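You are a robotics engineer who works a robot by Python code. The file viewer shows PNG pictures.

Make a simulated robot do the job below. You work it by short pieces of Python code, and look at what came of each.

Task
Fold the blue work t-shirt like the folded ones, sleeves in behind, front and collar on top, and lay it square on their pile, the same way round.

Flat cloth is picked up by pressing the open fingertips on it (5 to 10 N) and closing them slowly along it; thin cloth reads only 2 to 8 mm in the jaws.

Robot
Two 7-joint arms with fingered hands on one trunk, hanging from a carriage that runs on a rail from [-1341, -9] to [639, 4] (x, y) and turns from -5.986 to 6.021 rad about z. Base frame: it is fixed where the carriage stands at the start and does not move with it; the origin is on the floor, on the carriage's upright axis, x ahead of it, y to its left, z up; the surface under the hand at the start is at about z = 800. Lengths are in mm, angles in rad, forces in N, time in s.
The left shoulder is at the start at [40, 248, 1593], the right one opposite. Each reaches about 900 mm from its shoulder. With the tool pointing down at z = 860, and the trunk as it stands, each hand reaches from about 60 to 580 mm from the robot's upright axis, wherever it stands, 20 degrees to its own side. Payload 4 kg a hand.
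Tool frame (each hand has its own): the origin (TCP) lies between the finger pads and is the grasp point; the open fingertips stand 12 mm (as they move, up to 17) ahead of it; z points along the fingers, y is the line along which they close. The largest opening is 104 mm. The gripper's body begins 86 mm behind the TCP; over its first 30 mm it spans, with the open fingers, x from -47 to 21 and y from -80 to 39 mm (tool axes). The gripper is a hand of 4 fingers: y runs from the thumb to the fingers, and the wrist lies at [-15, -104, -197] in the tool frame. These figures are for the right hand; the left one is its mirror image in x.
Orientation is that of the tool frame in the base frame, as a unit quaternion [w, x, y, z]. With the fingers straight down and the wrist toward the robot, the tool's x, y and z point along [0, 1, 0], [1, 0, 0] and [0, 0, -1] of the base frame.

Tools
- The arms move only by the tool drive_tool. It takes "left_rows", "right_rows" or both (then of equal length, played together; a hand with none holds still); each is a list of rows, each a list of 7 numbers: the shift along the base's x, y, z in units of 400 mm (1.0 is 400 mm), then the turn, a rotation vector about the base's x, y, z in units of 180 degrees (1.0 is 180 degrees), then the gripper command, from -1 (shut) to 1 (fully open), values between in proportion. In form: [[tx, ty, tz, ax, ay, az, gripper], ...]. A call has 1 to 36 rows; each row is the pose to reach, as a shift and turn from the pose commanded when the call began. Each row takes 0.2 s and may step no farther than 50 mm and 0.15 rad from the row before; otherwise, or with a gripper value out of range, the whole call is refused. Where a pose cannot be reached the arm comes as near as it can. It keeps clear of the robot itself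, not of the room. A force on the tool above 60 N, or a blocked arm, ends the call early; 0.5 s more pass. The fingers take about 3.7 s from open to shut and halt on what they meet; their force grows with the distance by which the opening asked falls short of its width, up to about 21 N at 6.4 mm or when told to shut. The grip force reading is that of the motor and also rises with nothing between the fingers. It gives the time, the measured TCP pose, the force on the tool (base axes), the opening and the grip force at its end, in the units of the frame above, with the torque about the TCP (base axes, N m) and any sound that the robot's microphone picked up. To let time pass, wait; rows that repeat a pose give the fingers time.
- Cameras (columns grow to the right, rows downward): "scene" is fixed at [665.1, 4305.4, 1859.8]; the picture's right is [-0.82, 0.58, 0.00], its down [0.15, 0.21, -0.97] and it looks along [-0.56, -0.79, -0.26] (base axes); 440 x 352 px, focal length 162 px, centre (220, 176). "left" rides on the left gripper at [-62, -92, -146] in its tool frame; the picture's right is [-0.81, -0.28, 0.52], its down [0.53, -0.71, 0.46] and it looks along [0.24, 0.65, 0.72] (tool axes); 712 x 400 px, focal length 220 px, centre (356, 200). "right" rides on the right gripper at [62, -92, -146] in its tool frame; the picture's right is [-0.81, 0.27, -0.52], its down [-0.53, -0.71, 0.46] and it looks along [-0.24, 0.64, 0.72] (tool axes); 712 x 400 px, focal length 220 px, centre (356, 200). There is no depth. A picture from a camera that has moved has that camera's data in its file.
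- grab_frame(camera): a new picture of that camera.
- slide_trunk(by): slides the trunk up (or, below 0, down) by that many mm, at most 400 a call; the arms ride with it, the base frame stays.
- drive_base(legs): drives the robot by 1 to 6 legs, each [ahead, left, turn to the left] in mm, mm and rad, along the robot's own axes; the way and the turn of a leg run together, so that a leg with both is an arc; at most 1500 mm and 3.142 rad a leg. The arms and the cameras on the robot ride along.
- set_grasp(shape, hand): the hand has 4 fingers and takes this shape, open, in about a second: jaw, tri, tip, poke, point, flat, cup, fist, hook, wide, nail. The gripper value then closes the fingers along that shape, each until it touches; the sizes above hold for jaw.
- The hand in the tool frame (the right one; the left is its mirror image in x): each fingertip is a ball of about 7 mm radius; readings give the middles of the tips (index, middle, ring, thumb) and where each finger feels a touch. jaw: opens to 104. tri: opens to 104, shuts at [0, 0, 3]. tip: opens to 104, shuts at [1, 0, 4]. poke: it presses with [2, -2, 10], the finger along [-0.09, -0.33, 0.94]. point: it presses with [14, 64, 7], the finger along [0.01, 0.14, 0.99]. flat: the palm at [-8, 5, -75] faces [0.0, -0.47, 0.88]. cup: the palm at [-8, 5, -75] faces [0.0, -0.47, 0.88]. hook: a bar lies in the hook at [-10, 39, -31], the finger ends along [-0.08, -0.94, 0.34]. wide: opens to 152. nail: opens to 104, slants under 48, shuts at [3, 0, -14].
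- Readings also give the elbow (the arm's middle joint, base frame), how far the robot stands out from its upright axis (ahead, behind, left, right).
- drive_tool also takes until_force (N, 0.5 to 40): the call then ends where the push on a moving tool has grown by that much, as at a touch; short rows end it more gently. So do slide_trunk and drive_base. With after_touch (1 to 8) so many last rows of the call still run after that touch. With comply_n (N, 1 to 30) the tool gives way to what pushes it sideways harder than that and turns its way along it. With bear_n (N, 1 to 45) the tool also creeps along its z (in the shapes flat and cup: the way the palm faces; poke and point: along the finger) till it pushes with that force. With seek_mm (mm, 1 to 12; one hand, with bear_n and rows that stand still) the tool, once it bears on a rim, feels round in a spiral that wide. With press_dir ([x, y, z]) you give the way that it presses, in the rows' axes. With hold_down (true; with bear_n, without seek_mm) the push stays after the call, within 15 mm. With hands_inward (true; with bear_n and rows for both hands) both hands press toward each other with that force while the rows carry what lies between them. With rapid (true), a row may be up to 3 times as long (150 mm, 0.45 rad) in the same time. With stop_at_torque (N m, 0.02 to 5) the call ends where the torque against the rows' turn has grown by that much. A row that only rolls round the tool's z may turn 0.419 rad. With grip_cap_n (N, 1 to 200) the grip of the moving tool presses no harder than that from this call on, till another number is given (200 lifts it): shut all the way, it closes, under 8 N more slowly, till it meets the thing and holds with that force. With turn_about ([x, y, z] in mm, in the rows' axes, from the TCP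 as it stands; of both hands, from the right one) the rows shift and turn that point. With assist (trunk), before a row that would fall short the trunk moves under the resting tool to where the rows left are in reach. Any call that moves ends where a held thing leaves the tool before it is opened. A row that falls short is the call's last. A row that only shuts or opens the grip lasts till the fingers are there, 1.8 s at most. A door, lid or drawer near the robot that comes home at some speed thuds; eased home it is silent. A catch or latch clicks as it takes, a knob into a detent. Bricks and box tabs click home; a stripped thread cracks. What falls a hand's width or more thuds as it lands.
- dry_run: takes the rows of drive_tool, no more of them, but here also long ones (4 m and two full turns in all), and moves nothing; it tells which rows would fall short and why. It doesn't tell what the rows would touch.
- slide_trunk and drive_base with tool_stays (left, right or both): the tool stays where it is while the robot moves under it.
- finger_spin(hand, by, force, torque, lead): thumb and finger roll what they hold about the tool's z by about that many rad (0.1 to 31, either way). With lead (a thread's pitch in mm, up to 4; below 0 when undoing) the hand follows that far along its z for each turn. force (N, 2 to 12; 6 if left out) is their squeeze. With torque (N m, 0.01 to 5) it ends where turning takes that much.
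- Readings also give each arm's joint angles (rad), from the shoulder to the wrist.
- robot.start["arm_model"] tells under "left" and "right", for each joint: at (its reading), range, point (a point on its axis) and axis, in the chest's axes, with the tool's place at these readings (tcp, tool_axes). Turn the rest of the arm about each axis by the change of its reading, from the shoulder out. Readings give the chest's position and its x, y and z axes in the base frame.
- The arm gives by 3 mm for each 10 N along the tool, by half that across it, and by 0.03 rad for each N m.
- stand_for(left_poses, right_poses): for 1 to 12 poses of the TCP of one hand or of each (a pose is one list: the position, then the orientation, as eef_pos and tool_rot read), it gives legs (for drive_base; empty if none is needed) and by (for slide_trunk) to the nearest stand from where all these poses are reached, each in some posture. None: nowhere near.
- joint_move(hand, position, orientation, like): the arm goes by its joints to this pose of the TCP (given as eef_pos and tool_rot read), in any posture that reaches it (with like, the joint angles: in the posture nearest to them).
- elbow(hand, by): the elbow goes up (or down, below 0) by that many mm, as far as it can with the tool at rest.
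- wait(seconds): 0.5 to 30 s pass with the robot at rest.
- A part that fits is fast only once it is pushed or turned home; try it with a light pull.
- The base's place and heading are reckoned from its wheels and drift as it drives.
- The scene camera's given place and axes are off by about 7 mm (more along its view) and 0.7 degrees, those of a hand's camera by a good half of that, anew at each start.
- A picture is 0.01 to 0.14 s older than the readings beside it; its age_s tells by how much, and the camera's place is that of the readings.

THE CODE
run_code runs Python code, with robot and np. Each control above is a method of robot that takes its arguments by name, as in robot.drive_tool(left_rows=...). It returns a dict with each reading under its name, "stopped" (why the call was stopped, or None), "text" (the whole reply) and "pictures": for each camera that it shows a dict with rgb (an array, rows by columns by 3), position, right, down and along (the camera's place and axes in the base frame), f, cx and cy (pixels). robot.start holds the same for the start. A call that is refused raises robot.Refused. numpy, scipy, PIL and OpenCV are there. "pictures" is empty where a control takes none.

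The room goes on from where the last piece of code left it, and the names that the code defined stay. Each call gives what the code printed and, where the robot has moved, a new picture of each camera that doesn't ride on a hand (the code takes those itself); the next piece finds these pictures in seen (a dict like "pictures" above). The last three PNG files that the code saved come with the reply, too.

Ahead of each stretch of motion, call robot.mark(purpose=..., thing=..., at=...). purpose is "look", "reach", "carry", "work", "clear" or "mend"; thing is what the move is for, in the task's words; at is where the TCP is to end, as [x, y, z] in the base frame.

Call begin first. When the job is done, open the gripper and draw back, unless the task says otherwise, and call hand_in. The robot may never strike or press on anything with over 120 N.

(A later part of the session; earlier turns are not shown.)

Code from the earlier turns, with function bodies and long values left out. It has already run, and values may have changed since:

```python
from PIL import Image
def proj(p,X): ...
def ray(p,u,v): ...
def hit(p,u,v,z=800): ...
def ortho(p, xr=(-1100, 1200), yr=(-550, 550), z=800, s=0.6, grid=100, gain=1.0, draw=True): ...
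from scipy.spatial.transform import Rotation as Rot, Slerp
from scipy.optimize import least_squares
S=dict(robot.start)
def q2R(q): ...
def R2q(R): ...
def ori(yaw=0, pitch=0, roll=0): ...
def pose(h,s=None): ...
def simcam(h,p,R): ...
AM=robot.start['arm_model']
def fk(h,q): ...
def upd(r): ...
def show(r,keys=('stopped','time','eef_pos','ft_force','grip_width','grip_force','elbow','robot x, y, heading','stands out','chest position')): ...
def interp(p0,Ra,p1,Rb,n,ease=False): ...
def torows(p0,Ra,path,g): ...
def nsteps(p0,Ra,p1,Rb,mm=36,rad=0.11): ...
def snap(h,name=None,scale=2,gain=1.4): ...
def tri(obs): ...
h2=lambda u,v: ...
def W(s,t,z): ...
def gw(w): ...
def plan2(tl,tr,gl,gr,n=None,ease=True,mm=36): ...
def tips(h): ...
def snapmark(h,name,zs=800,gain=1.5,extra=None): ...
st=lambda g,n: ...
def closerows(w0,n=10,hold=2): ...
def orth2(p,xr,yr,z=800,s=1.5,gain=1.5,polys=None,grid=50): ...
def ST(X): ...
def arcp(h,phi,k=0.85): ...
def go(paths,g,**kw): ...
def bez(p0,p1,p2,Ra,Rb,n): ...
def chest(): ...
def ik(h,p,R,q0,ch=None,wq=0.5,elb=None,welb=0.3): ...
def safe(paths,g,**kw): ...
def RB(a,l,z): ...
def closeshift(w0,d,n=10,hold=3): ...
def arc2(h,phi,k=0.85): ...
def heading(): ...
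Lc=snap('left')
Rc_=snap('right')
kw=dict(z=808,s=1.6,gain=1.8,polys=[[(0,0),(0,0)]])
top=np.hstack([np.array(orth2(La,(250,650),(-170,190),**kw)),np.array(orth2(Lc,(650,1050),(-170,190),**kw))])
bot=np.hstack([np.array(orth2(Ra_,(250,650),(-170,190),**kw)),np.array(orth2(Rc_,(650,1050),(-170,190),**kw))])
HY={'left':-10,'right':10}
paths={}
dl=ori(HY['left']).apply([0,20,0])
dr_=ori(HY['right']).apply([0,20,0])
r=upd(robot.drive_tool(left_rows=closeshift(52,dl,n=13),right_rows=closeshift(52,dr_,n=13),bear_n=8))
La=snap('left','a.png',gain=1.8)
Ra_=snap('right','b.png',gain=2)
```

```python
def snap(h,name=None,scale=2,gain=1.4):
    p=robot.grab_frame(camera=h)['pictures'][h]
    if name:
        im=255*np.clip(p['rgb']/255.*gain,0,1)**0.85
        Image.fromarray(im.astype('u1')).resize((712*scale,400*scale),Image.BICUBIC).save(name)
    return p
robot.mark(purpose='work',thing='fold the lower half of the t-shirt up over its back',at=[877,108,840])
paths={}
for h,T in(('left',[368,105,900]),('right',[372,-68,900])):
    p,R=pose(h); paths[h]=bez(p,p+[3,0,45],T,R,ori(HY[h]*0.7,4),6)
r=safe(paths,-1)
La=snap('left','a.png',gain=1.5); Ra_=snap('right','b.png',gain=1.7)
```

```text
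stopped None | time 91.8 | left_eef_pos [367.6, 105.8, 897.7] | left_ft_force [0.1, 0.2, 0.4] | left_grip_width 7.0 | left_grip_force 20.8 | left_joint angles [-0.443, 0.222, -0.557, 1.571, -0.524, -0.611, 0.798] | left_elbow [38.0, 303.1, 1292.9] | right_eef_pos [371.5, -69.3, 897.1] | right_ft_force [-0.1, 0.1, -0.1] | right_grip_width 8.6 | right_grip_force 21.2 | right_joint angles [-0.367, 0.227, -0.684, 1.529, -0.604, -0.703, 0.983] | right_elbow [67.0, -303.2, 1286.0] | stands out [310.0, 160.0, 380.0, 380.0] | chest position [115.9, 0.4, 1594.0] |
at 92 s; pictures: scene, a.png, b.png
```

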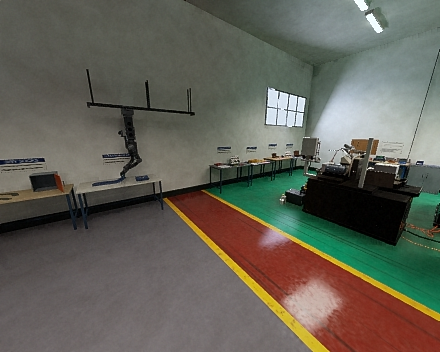

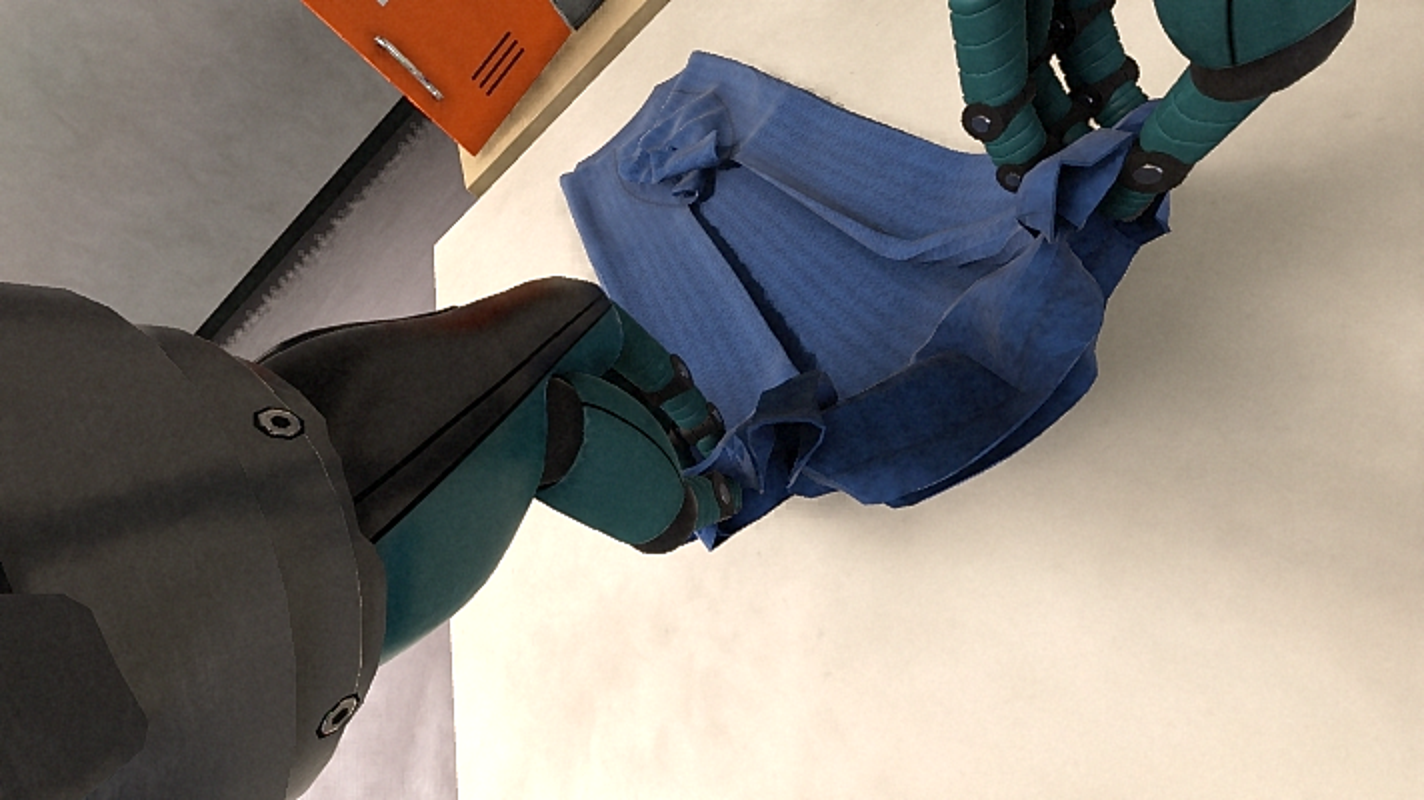

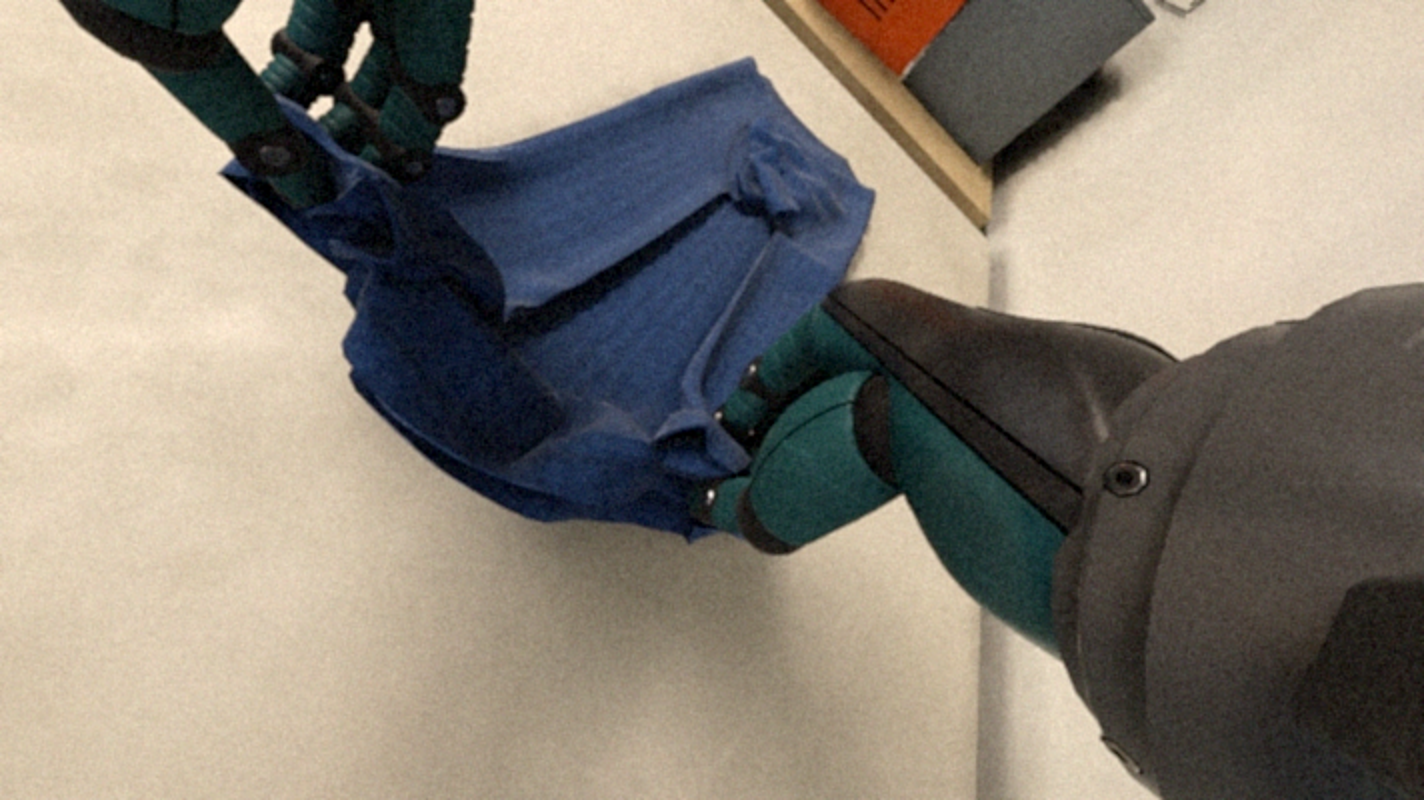

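```python
def ikj2(h,p,R,q0,ch,j2=0.225):
    c,Rc=ch; pl=Rc.inv().apply(np.array(p)-c); Rl=Rc.inv()*R
    lo,hi=np.array(AM[h]['range']).T
    def f(q):
        pp,RR,pts=fk(h,q)
        return np.concatenate([pp-pl,(RR*Rl.inv()).as_rotvec()*300,[30*(q[1]-j2)],0.05*(q-q0)])
    s=least_squares(f,np.clip(q0,lo+.02,hi-.02),bounds=(lo+.01,hi-.01))
    pts=fk(h,s.x)[2]
    return s.x,np.linalg.norm(s.fun[:6]),c+Rc.apply(pts)
q0=np.array(S['right_joint angles'])
for hd in(0,-20,-30,-40,25):
    print('heading',hd)
    for (a,z,pit) in((255,897,4),(300,1010,10),(200,1010,10),(220,838,40),(300,838,40)):
        ch=(np.array([0,0,1594.]),Rot.from_euler('z',hd,degrees=True))
        q,e,pts=ikj2('right',[a,-75,z],ori(5,pit),q0,ch)
        ql,el,ptl=ikj2('left',[a,110,z],ori(-5,pit),np.array(S['left_joint angles']),ch)
        print('  ',a,z,pit,'err',round(e,1),'elbow',pts[3].round(),q,'| left',round(el,1),ql)
```

```text
heading 0
   255 897 4 err 0.0 elbow [ -54. -302. 1287.] [-0.37  0.22 -0.68  1.53 -0.61 -0.7   1.  ] | left 0.0 [-0.44  0.22 -0.55  1.57 -0.55 -0.63  0.86]
   300 1010 10 err 0.0 elbow [ -45. -304. 1284.] [-0.35  0.23 -0.6   1.89 -0.29 -1.09  0.63] | left 0.0 [-0.42  0.23 -0.48  1.93 -0.24 -1.04  0.52]
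   200 1010 10 err 0.0 elbow [-133. -304. 1324.] [-0.65  0.23 -0.59  2.02 -0.49 -0.98  0.67] | left 0.0 [-0.72  0.23 -0.48  2.06 -0.41 -0.91  0.57]
   220 838 40 err 0.0 elbow [  86. -295. 1275.] [ 0.09  0.22 -1.01  1.12  0.28 -1.02  0.77] | left 0.0 [-0.03  0.22 -0.79  1.17  0.2  -1.04  0.61]
   300 838 40 err 0.2 elbow [ 201. -279. 1312.] [ 0.52  0.19 -1.57  0.86  0.8  -0.85  0.88] | left 0.0 [ 0.3   0.22 -1.09  0.92  0.51 -0.97  0.66]
heading -20
   255 897 4 err 0.0 elbow [ -79. -286. 1272.] [-0.1   0.22 -1.01  1.4  -0.43 -0.71  0.86] | left 0.0 [-0.65  0.22 -0.38  1.66 -0.74 -0.64  1.21]
   300 1010 10 err 0.0 elbow [ -54. -295. 1272.] [-0.02  0.22 -0.96  1.71 -0.15 -1.12  0.6 ] | left 0.0 [-0.7   0.23 -0.25  2.07 -0.31 -0.97  0.73]
   200 1010 10 err 0.0 elbow [-174. -256. 1294.] [-0.44  0.23 -0.78  1.92 -0.35 -1.02  0.45] | left 0.0 [-0.94  0.23 -0.35  2.13 -0.57 -0.86  0.93]
   220 838 40 err 1.1 elbow [  86. -270. 1297.] [ 0.42  0.02 -1.57  0.84  0.6  -0.93  0.74] | left 0.0 [-0.34  0.22 -0.4   1.35  0.12 -1.    0.64]
   300 838 40 err 8.9 elbow [ 136. -198. 1329.] [ 0.53 -0.25 -1.57  0.35  0.84 -0.81  0.48] | left 0.0 [-0.15  0.22 -0.37  1.21  0.21 -1.03  0.55]
heading -30
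   255 897 4 err 0.0 elbow [ -66. -298. 1275.] [ 0.14  0.22 -1.34  1.32 -0.31 -0.73  0.96] | left 0.0 [-0.75  0.22 -0.33  1.68 -0.83 -0.66  1.42]
   300 1010 10 err 0.0 elbow [ -36. -317. 1283.] [ 0.25  0.22 -1.27  1.62  0.   -1.11  0.71] | left 0.0 [-0.84  0.23 -0.17  2.12 -0.35 -0.92  0.89]
   200 1010 10 err 0.0 elbow [-185. -236. 1282.] [-0.32  0.23 -0.9   1.86 -0.28 -1.04  0.37] | left 0.0 [-1.04  0.22 -0.32  2.14 -0.66 -0.85  1.15]
   220 838 40 err 2.6 elbow [  58. -233. 1303.] [ 0.41 -0.14 -1.57  0.66  0.58 -0.91  0.57] | left 0.0 [-0.47  0.23 -0.28  1.42  0.13 -0.95  0.71]
   300 838 40 err 26.7 elbow [ 106. -178. 1340.] [ 0.51 -0.37 -1.57  0.25  0.77 -0.79  0.37] | left 0.0 [-0.31  0.23 -0.2   1.3   0.22 -1.01  0.57]
heading -40
   255 897 4 err 0.3 elbow [ -68. -290. 1283.] [ 0.3   0.15 -1.57  1.24 -0.19 -0.7   0.97] | left 0.0 [-0.83  0.22 -0.3   1.69 -0.92 -0.7   1.65]
   300 1010 10 err 0.3 elbow [ -20. -327. 1307.] [ 0.49  0.14 -1.57  1.52  0.16 -1.06  0.81] | left 0.0 [-0.98  0.22 -0.1   2.15 -0.41 -0.88  1.08]
   200 1010 10 err 0.0 elbow [-192. -224. 1274.] [-0.18  0.22 -1.05  1.79 -0.19 -1.06  0.33] | left 0.0 [-1.13  0.22 -0.3   2.15 -0.76 -0.85  1.38]
   220 838 40 err 6.8 elbow [  41. -189. 1317.] [ 0.39 -0.32 -1.57  0.44  0.56 -0.87  0.39] | left 0.0 [-0.58  0.23 -0.2   1.46  0.15 -0.88  0.8 ]
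   300 838 40 err 46.8 elbow [  69. -183. 1337.] [ 0.47 -0.39 -1.57  0.35  0.65 -0.83  0.33] | left 0.0 [-0.45  0.23 -0.07  1.37  0.25 -0.95  0.62]
heading 25
   255 897 4 err 0.0 elbow [  17. -332. 1319.] [-0.63  0.22 -0.45  1.64 -0.8  -0.74  1.37] | left 0.0 [-0.12  0.22 -0.93  1.4  -0.32 -0.65  0.64]
   300 1010 10 err 0.0 elbow [   4. -342. 1330.] [-0.69  0.23 -0.31  2.07 -0.39 -1.02  0.87] | left 0.0 [-0.02  0.22 -0.92  1.71 -0.08 -1.09  0.46]
   200 1010 10 err 0.0 elbow [ -45. -361. 1374.] [-0.9   0.23 -0.44  2.11 -0.66 -0.94  1.09] | left 0.0 [-0.44  0.23 -0.72  1.93 -0.25 -1.    0.27]
   220 838 40 err 0.0 elbow [  96. -295. 1283.] [-0.33  0.23 -0.44  1.35  0.11 -1.    0.78] | left 1.1 [ 0.44  0.03 -1.57  0.82  0.62 -0.92  0.63]
   300 838 40 err 0.0 elbow [ 145. -274. 1275.] [-0.17  0.23 -0.39  1.22  0.21 -1.03  0.66] | left 11.9 [ 0.54 -0.26 -1.57  0.31  0.86 -0.8   0.36]
at 92 s; pictures: none, as the robot has not moved
```

```python
r=upd(robot.drive_base(legs=[[48,0,-0.38]],tool_stays='both')); show(r,('stopped','eef_pos','grip_width','elbow','stands out','chest position','joint angles')); print(np.degrees(heading()))
paths={}
for h,T in(('left',[394,116,945]),('right',[396,-84,945])):
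    p,R=pose(h); paths[h]=interp(p,R,np.array(T,float),ori(HY[h]*0.3,8),4,True)
r=safe(paths,-1)
La=snap('left','a.png',gain=1.4); Ra_=snap('right','b.png',gain=1.6)
```

```text
stopped None | left_eef_pos [367.5, 106.3, 897.4] | left_grip_width 5.8 | left_joint angles [-0.792, 0.087, -0.3, 1.667, -0.908, -0.524, 1.199] | left_elbow [99.0, 312.1, 1346.0] | right_eef_pos [372.1, -68.6, 896.8] | right_grip_width 8.6 | right_joint angles [-0.279, 0.215, -0.888, 1.466, -0.515, -0.646, 0.737] | right_elbow [31.0, -263.2, 1278.9] | stands out [280.0, 250.0, 330.0, 370.0] | chest position [163.5, 1.2, 1594.5] | 
-20.774656114607108
stopped None | time 97.3 | left_eef_pos [394.1, 116.1, 944.9] | left_ft_force [-0.1, -0.1, 0.3] | left_grip_width 5.8 | left_grip_force 20.8 | left_joint angles [-0.77, 0.279, -0.386, 1.885, -0.609, -0.792, 1.134] | left_elbow [130.9, 362.9, 1347.9] | right_eef_pos [396.2, -84.2, 945.1] | right_ft_force [-0.2, 0.3, -0.2] | right_grip_width 8.6 | right_grip_force 20.7 | right_joint angles [-0.248, 0.241, -0.869, 1.642, -0.34, -0.867, 0.632] | right_elbow [38.0, -275.0, 1277.8] | stands out [310.0, 240.0, 400.0, 380.0] | chest position [163.6, 1.2, 1593.7] |
at 98 s; pictures: scene, a.png, b.png
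```

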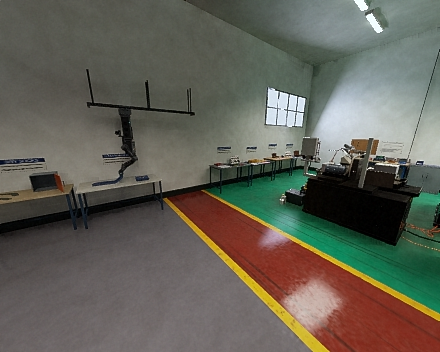

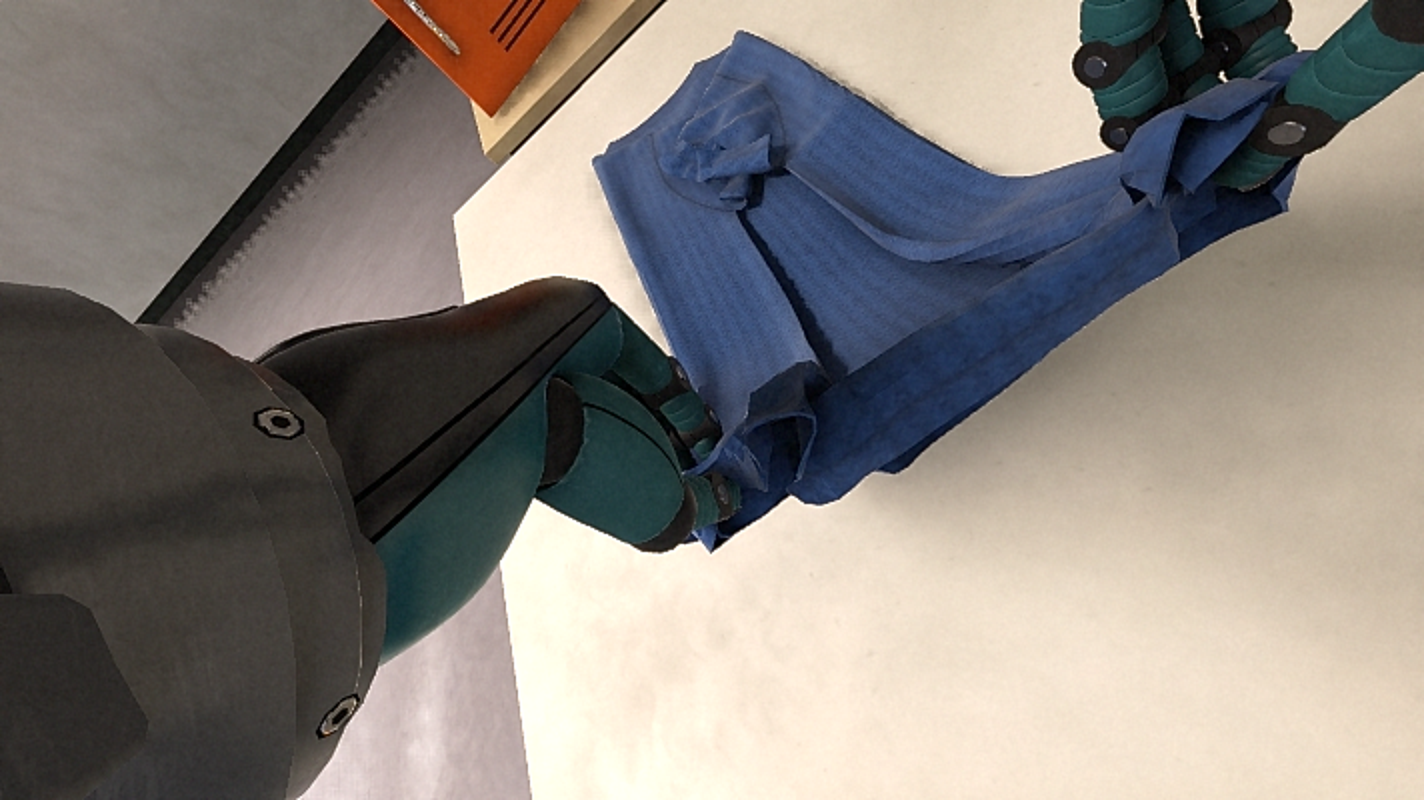

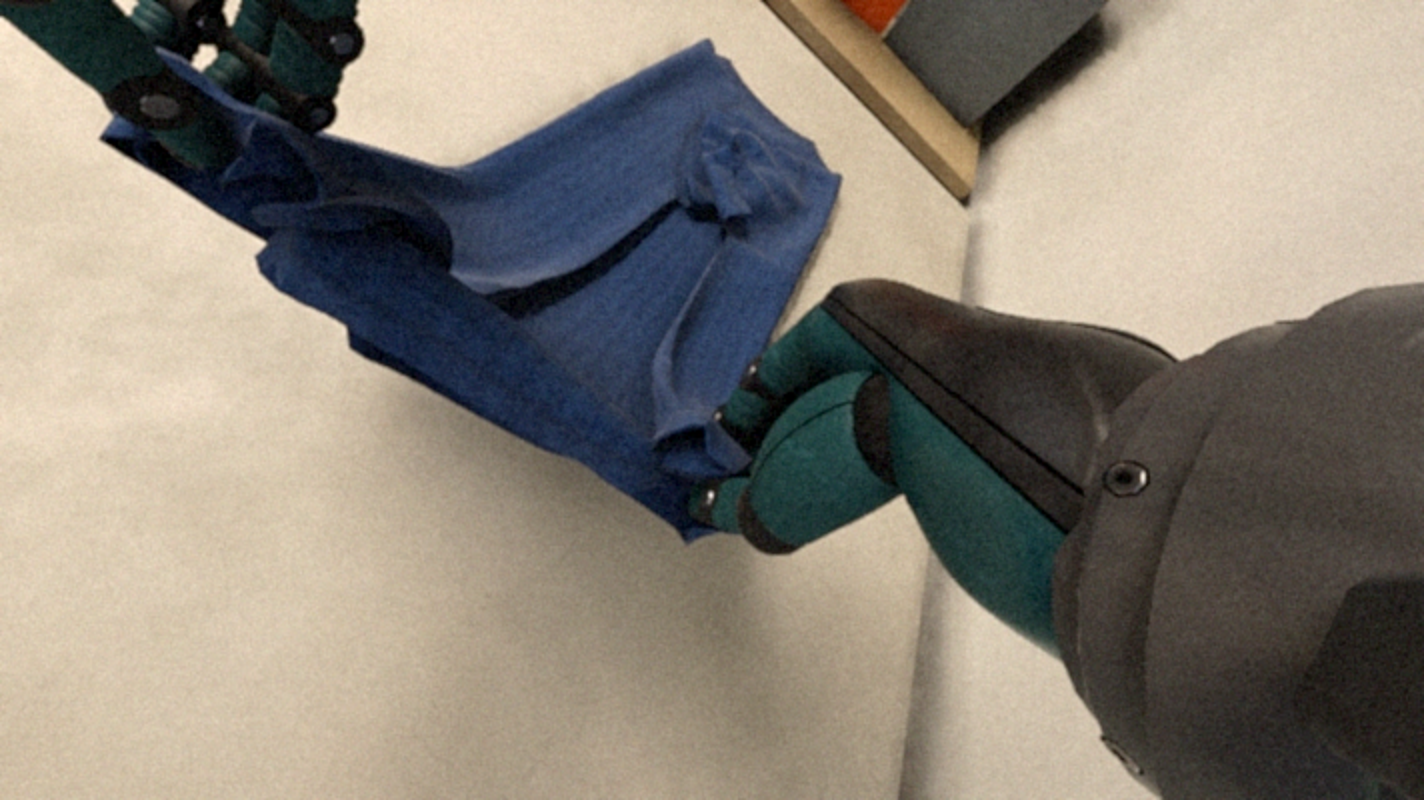

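```python
def rail(d,turn=0):
    a=0.0066-heading(); return [d*np.cos(a),d*np.sin(a),turn]
r=upd(robot.drive_base(legs=[rail(425)])); show(r)
La=snap('left','a.png',gain=1.4); Ra_=snap('right','b.png',gain=1.6)
```

```text
stopped None | time 100.8 | left_eef_pos [815.4, 118.7, 944.7] | left_ft_force [0.0, 0.1, 0.5] | left_grip_width 5.8 | left_grip_force 21.0 | left_elbow [553.0, 364.9, 1348.2] | right_eef_pos [817.4, -81.3, 944.9] | right_ft_force [0.0, 0.2, -0.1] | right_grip_width 8.6 | right_grip_force 21.2 | right_elbow [460.1, -272.8, 1278.1] | robot x, y, heading [585.0, 2.7, -0.362] | stands out [310.0, 240.0, 400.0, 380.0] | chest position [585.1, 3.6, 1593.8] |
at 101 s; pictures: scene, a.png, b.png
```

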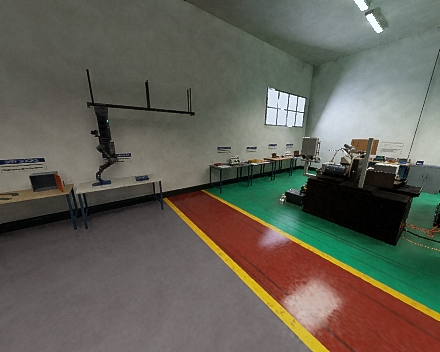

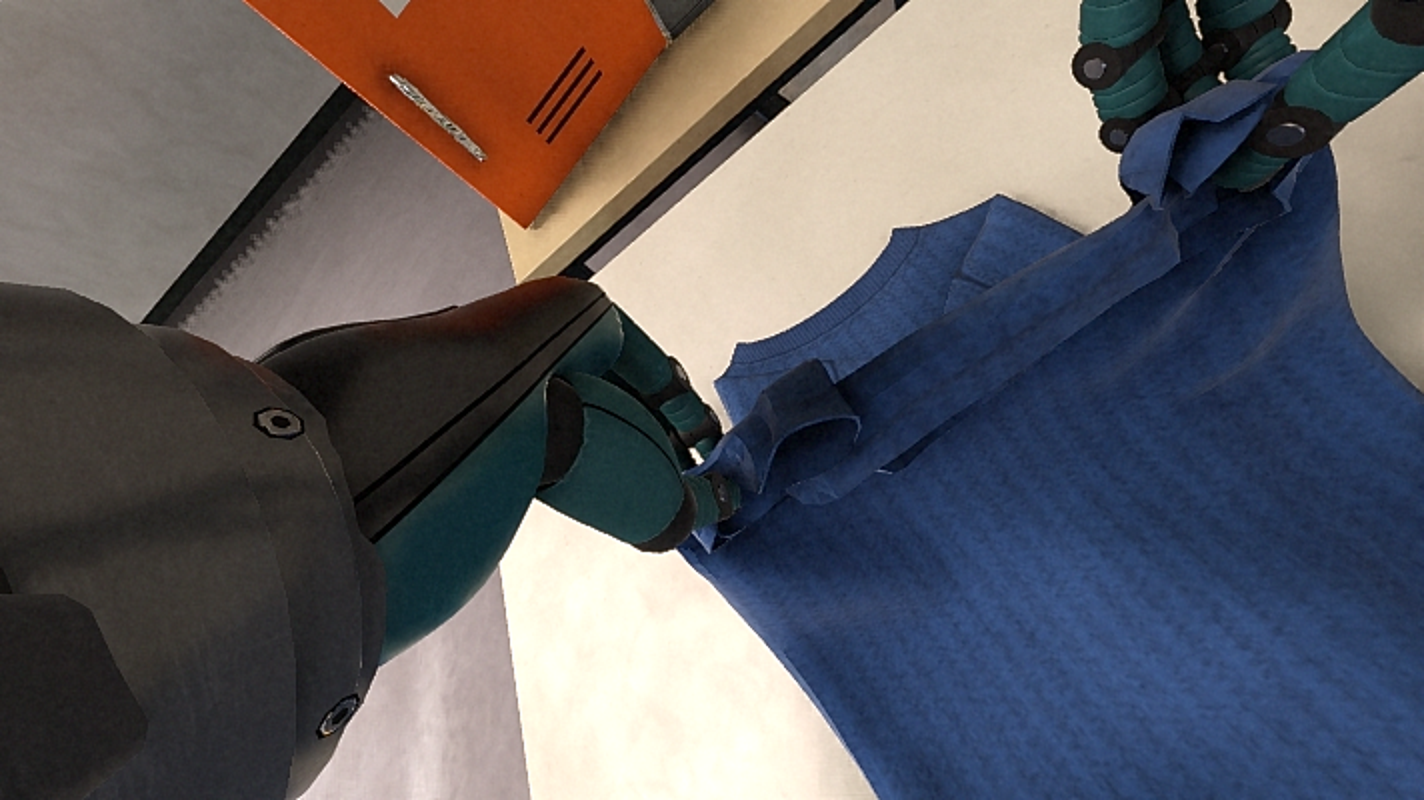

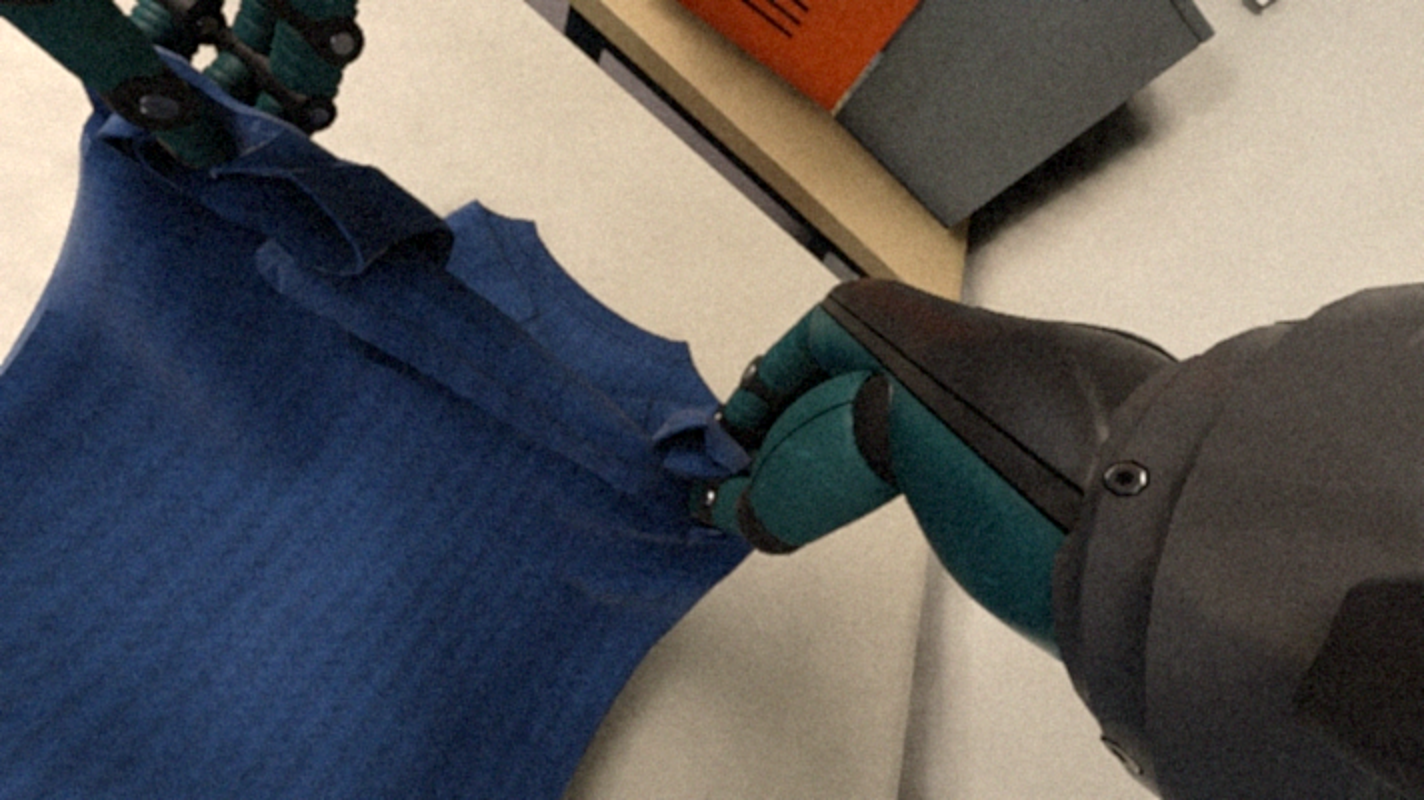

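```python
paths={}
for h,T in(('left',[892,112,842]),('right',[892,-84,842])):
    p,R=pose(h); paths[h]=bez(p,[878,(p[1]+T[1])/2,905],T,R,ori(0,18),9)
ch=chest()
for p,R in paths['right'][::2]:
    q,e,pts=ikj2('right',p,R,np.array(S['right_joint angles']),ch); print(q,round(e,1),pts[3].round())
r=safe(paths,-1)
La=snap('left','a.png',gain=1.4); Ra_=snap('right','b.png',gain=1.6)
```

```text
[-0.21  0.22 -0.88  1.6  -0.32 -0.87  0.63] 0.0 [ 473. -272. 1275.]
[-0.04  0.22 -1.    1.46 -0.22 -0.89  0.74] 0.0 [ 521. -288. 1271.]
[ 0.22  0.22 -1.28  1.28 -0.06 -0.87  0.96] 0.0 [ 593. -311. 1280.]
[ 0.43  0.15 -1.57  1.08  0.13 -0.79  1.14] 0.3 [ 655. -309. 1298.]
[ 0.44  0.07 -1.57  0.9   0.19 -0.72  1.1 ] 0.7 [ 666. -283. 1298.]
stopped None | time 103.2 | left_eef_pos [892.0, 111.2, 842.6] | left_ft_force [0.2, 0.0, 1.2] | left_grip_width 5.4 | left_grip_force 21.1 | left_joint angles [-0.36, 0.241, -0.389, 1.393, -0.241, -0.752, 0.977] | left_elbow [655.2, 313.1, 1286.0] | right_eef_pos [892.6, -84.3, 842.0] | right_ft_force [-0.2, 0.0, -0.2] | right_grip_width 7.4 | right_grip_force 21.3 | right_joint angles [0.129, -0.047, -0.894, 0.887, -0.148, -0.728, 0.641] | right_elbow [604.9, -228.1, 1276.1] | stands out [390.0, 130.0, 390.0, 320.0] | chest position [585.5, 3.4, 1594.0] |
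at 104 s; pictures: scene, a.png, b.png
```

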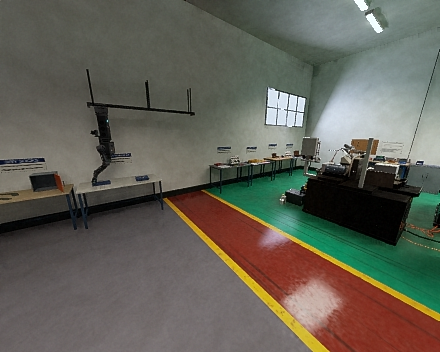

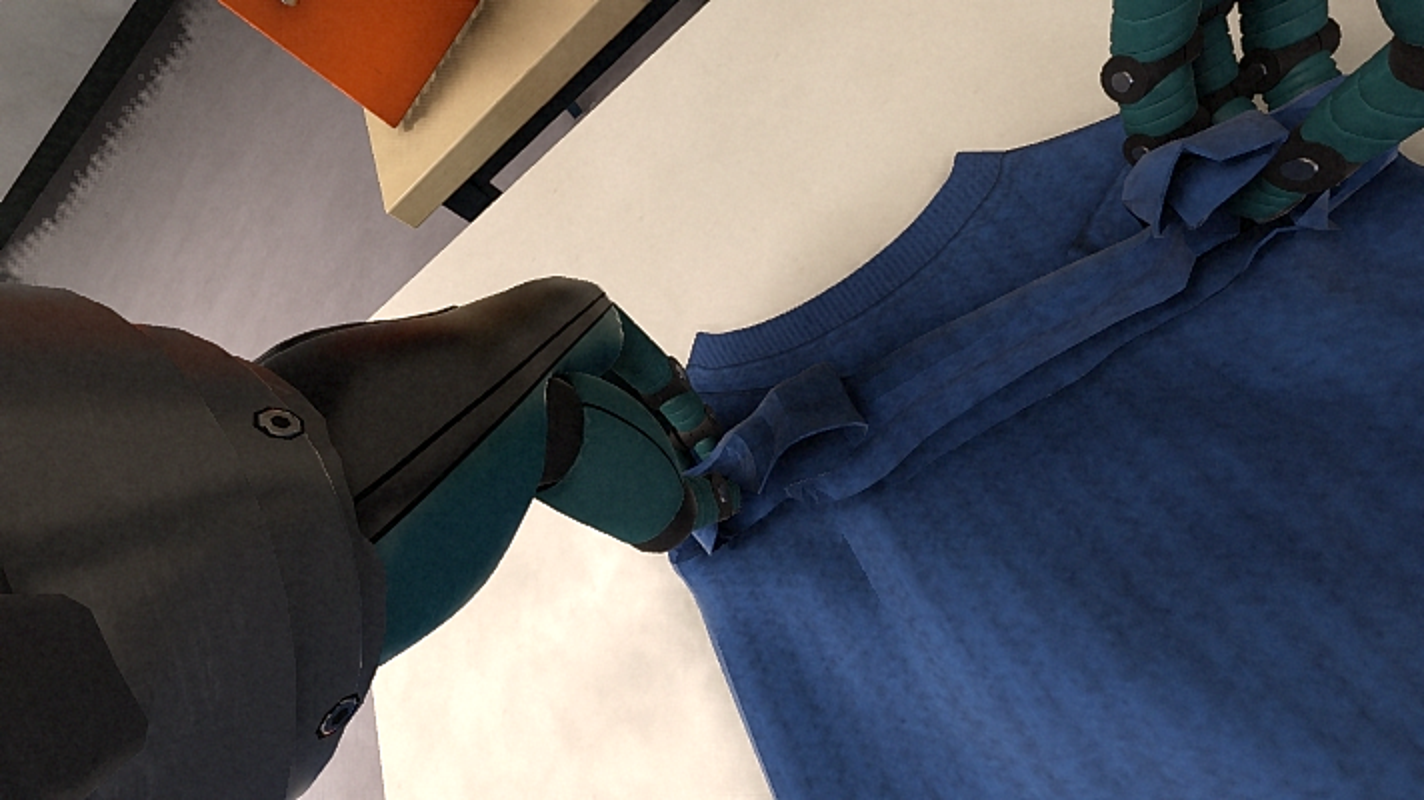

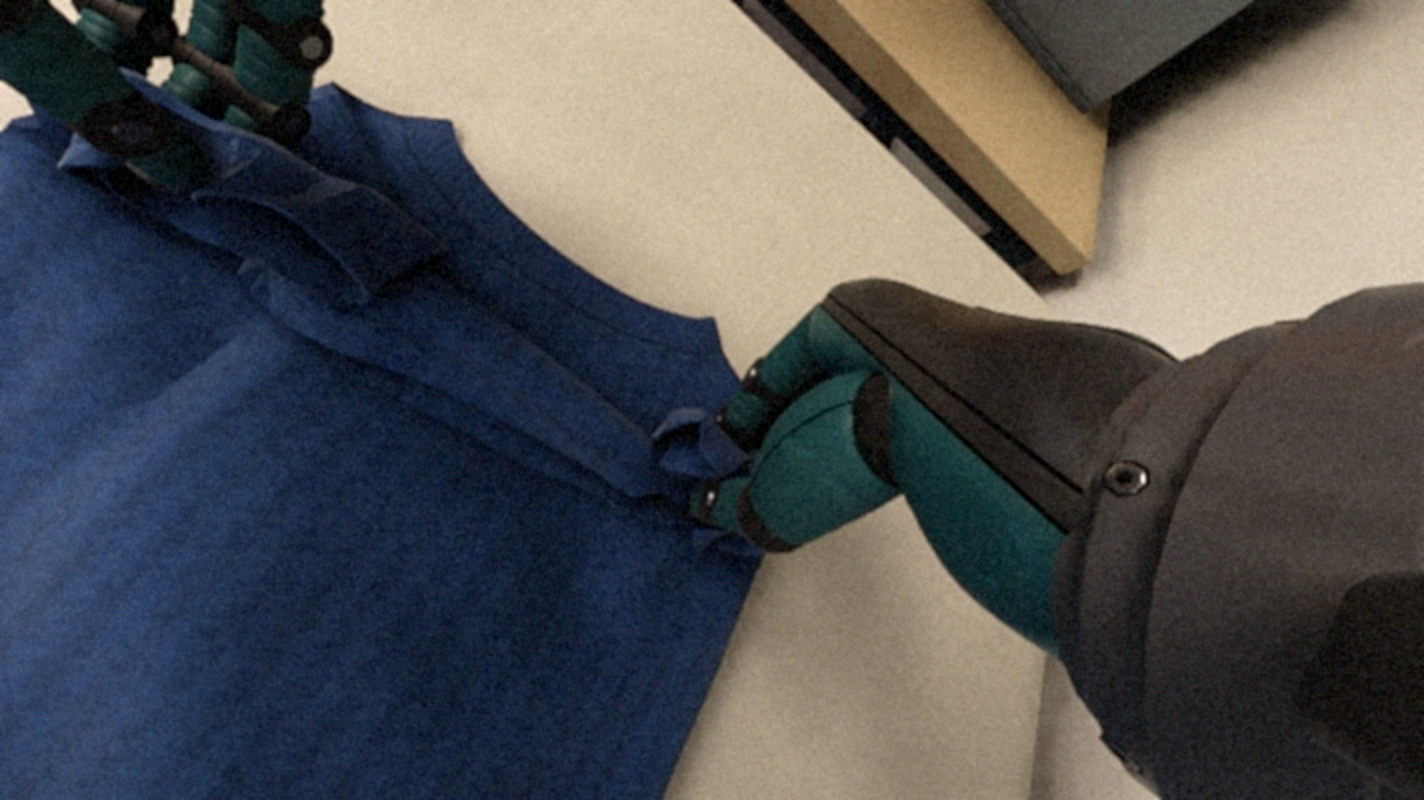

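```python
robot.mark(purpose='clear',thing='hem of the t-shirt',at=[914,111,838])
n=8
paths={h:[(pose(h)[0]+np.array([22,0,-3])*(i+1)/n,ori(0,18-18*(i+1)/n)) for i in range(n)] for h in ('left','right')}
r=safe(paths,list(np.linspace(-1,gw(48),n+1)[1:]))
La=snap('left','a.png',gain=1.4); Ra_=snap('right','b.png',gain=1.6)
```

```text
stopped None | time 105.6 | left_eef_pos [915.4, 111.7, 839.4] | left_ft_force [-0.3, 0.0, 0.4] | left_grip_width 46.4 | left_grip_force 0.1 | left_joint angles [-0.394, 0.202, -0.417, 1.309, -0.892, -0.588, 1.517] | left_elbow [639.0, 306.0, 1287.2] | right_eef_pos [915.3, -84.2, 839.2] | right_ft_force [-0.1, 0.2, 0.0] | right_grip_width 47.4 | right_grip_force 0.0 | right_joint angles [0.044, -0.026, -0.874, 0.878, -0.723, -0.443, 1.096] | right_elbow [578.0, -225.0, 1271.0] | stands out [410.0, 140.0, 370.0, 320.0] | chest position [585.6, 3.4, 1593.9] |
at 107 s; pictures: scene, a.png, b.png
```

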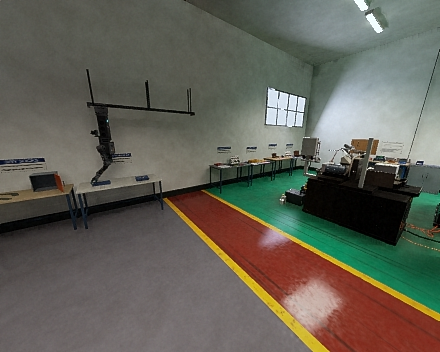

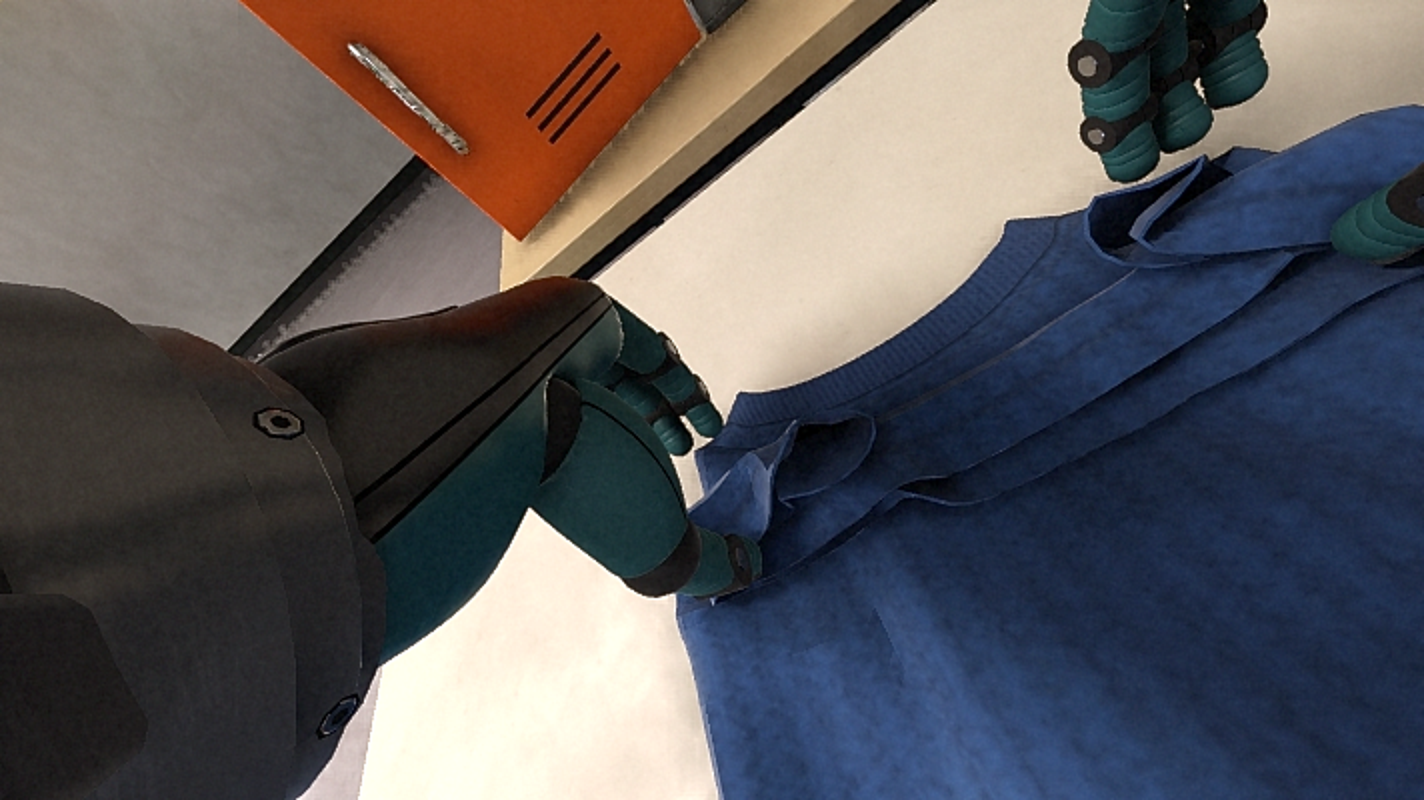

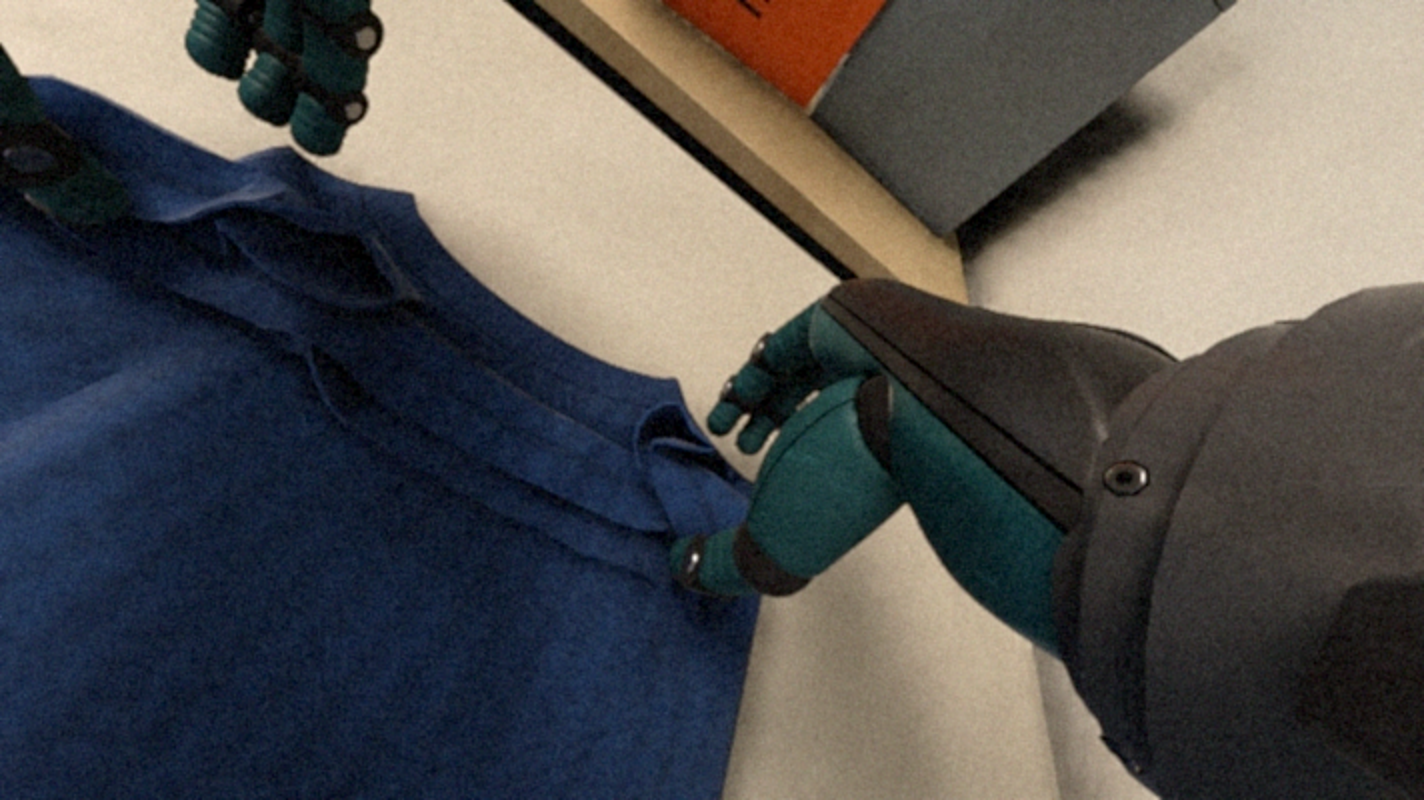

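```python
kw=dict(z=826,s=2.0,gain=2.0,polys=[[(0,0),(0,0)]],grid=25)
Image.fromarray(np.hstack([np.array(orth2(La,(760,1040),(-170,190),**kw)),np.array(orth2(Ra_,(760,1040),(-170,190),**kw))])).save('c.png')
for n,a,b in [('tip+',(741,393),(413,194)),('tip-',(1006,220),(677,379)),('hemnotch',(897,490),(307,345)),('loopL',(873,418),(402,298)),('loopR',(1090,207),(640,425))]:
    print(n,tri([(La,h2(*a)),(Ra_,h2(*b))]))
print(tips('left').round(),tips('right').round())
```

```text
tip+ (array([978.3,  91.5, 809.3]), [np.float64(3.5), np.float64(4.2)])
tip- (array([982.6, -60. , 800.9]), [np.float64(2.1), np.float64(1.8)])
hemnotch (array([879.5,  50.1, 839.9]), [np.float64(3.8), np.float64(4.6)])
loopL (array([906.3,  43.3, 842.6]), [np.float64(5.3), np.float64(6.0)])
loopR (array([917. , -45.2, 851.1]), [np.float64(7.7), np.float64(6.2)])
[[947. 106. 835.]
 [946. 122. 836.]
 [947. 139. 840.]
 [884. 112. 836.]] [[ 946.  -77.  836.]
 [ 946.  -95.  836.]
 [ 947. -112.  839.]
 [ 884.  -84.  836.]]
at 107 s; pictures: c.png
```

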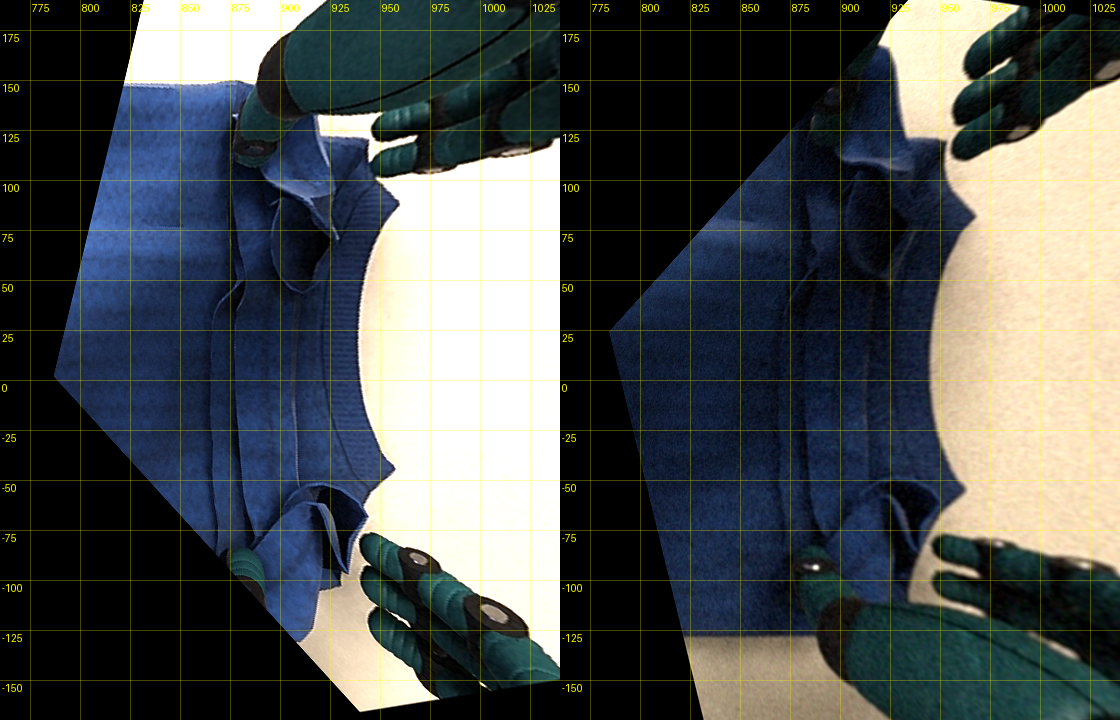

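```python
robot.mark(purpose='work',thing='smooth the hem of the t-shirt flat',at=[945,108,834])
paths={}
for h,ky in(('left',-0.1),('right',0.1)):
    p=pose(h)[0]
    paths[h]=[([p[0]+dx,p[1]+ky*dx,z],ori(0,pt)) for dx,z,pt in[(-2,838,-5),(-2,836,-10),(5,834,-10),(13,833,-10),(21,833,-10),(29,833,-10)]]
r=safe(paths,gw(48))
La=snap('left','a.png',gain=1.4); Ra_=snap('right','b.png',gain=1.6)
Image.fromarray(np.hstack([np.array(orth2(La,(760,1040),(-170,190),**kw)),np.array(orth2(Ra_,(760,1040),(-170,190),**kw))])).save('c.png')
```

```text
stopped None | time 108.4 | left_eef_pos [943.4, 108.9, 833.0] | left_ft_force [-0.5, -0.2, 0.3] | left_grip_width 47.0 | left_grip_force 0.0 | left_joint angles [-0.298, 0.23, -0.541, 1.15, -1.255, -0.641, 1.97] | left_elbow [667.1, 301.0, 1280.9] | right_eef_pos [942.9, -81.9, 832.7] | right_ft_force [-0.6, 0.0, 0.8] | right_grip_width 47.0 | right_grip_force 0.0 | right_joint angles [0.164, -0.07, -1.063, 0.641, -1.271, -0.415, 1.843] | right_elbow [615.2, -221.1, 1278.9] | stands out [430.0, 110.0, 380.0, 310.0] | chest position [585.4, 3.4, 1594.5] |
at 109 s; pictures: scene, a.png, b.png, c.png
```

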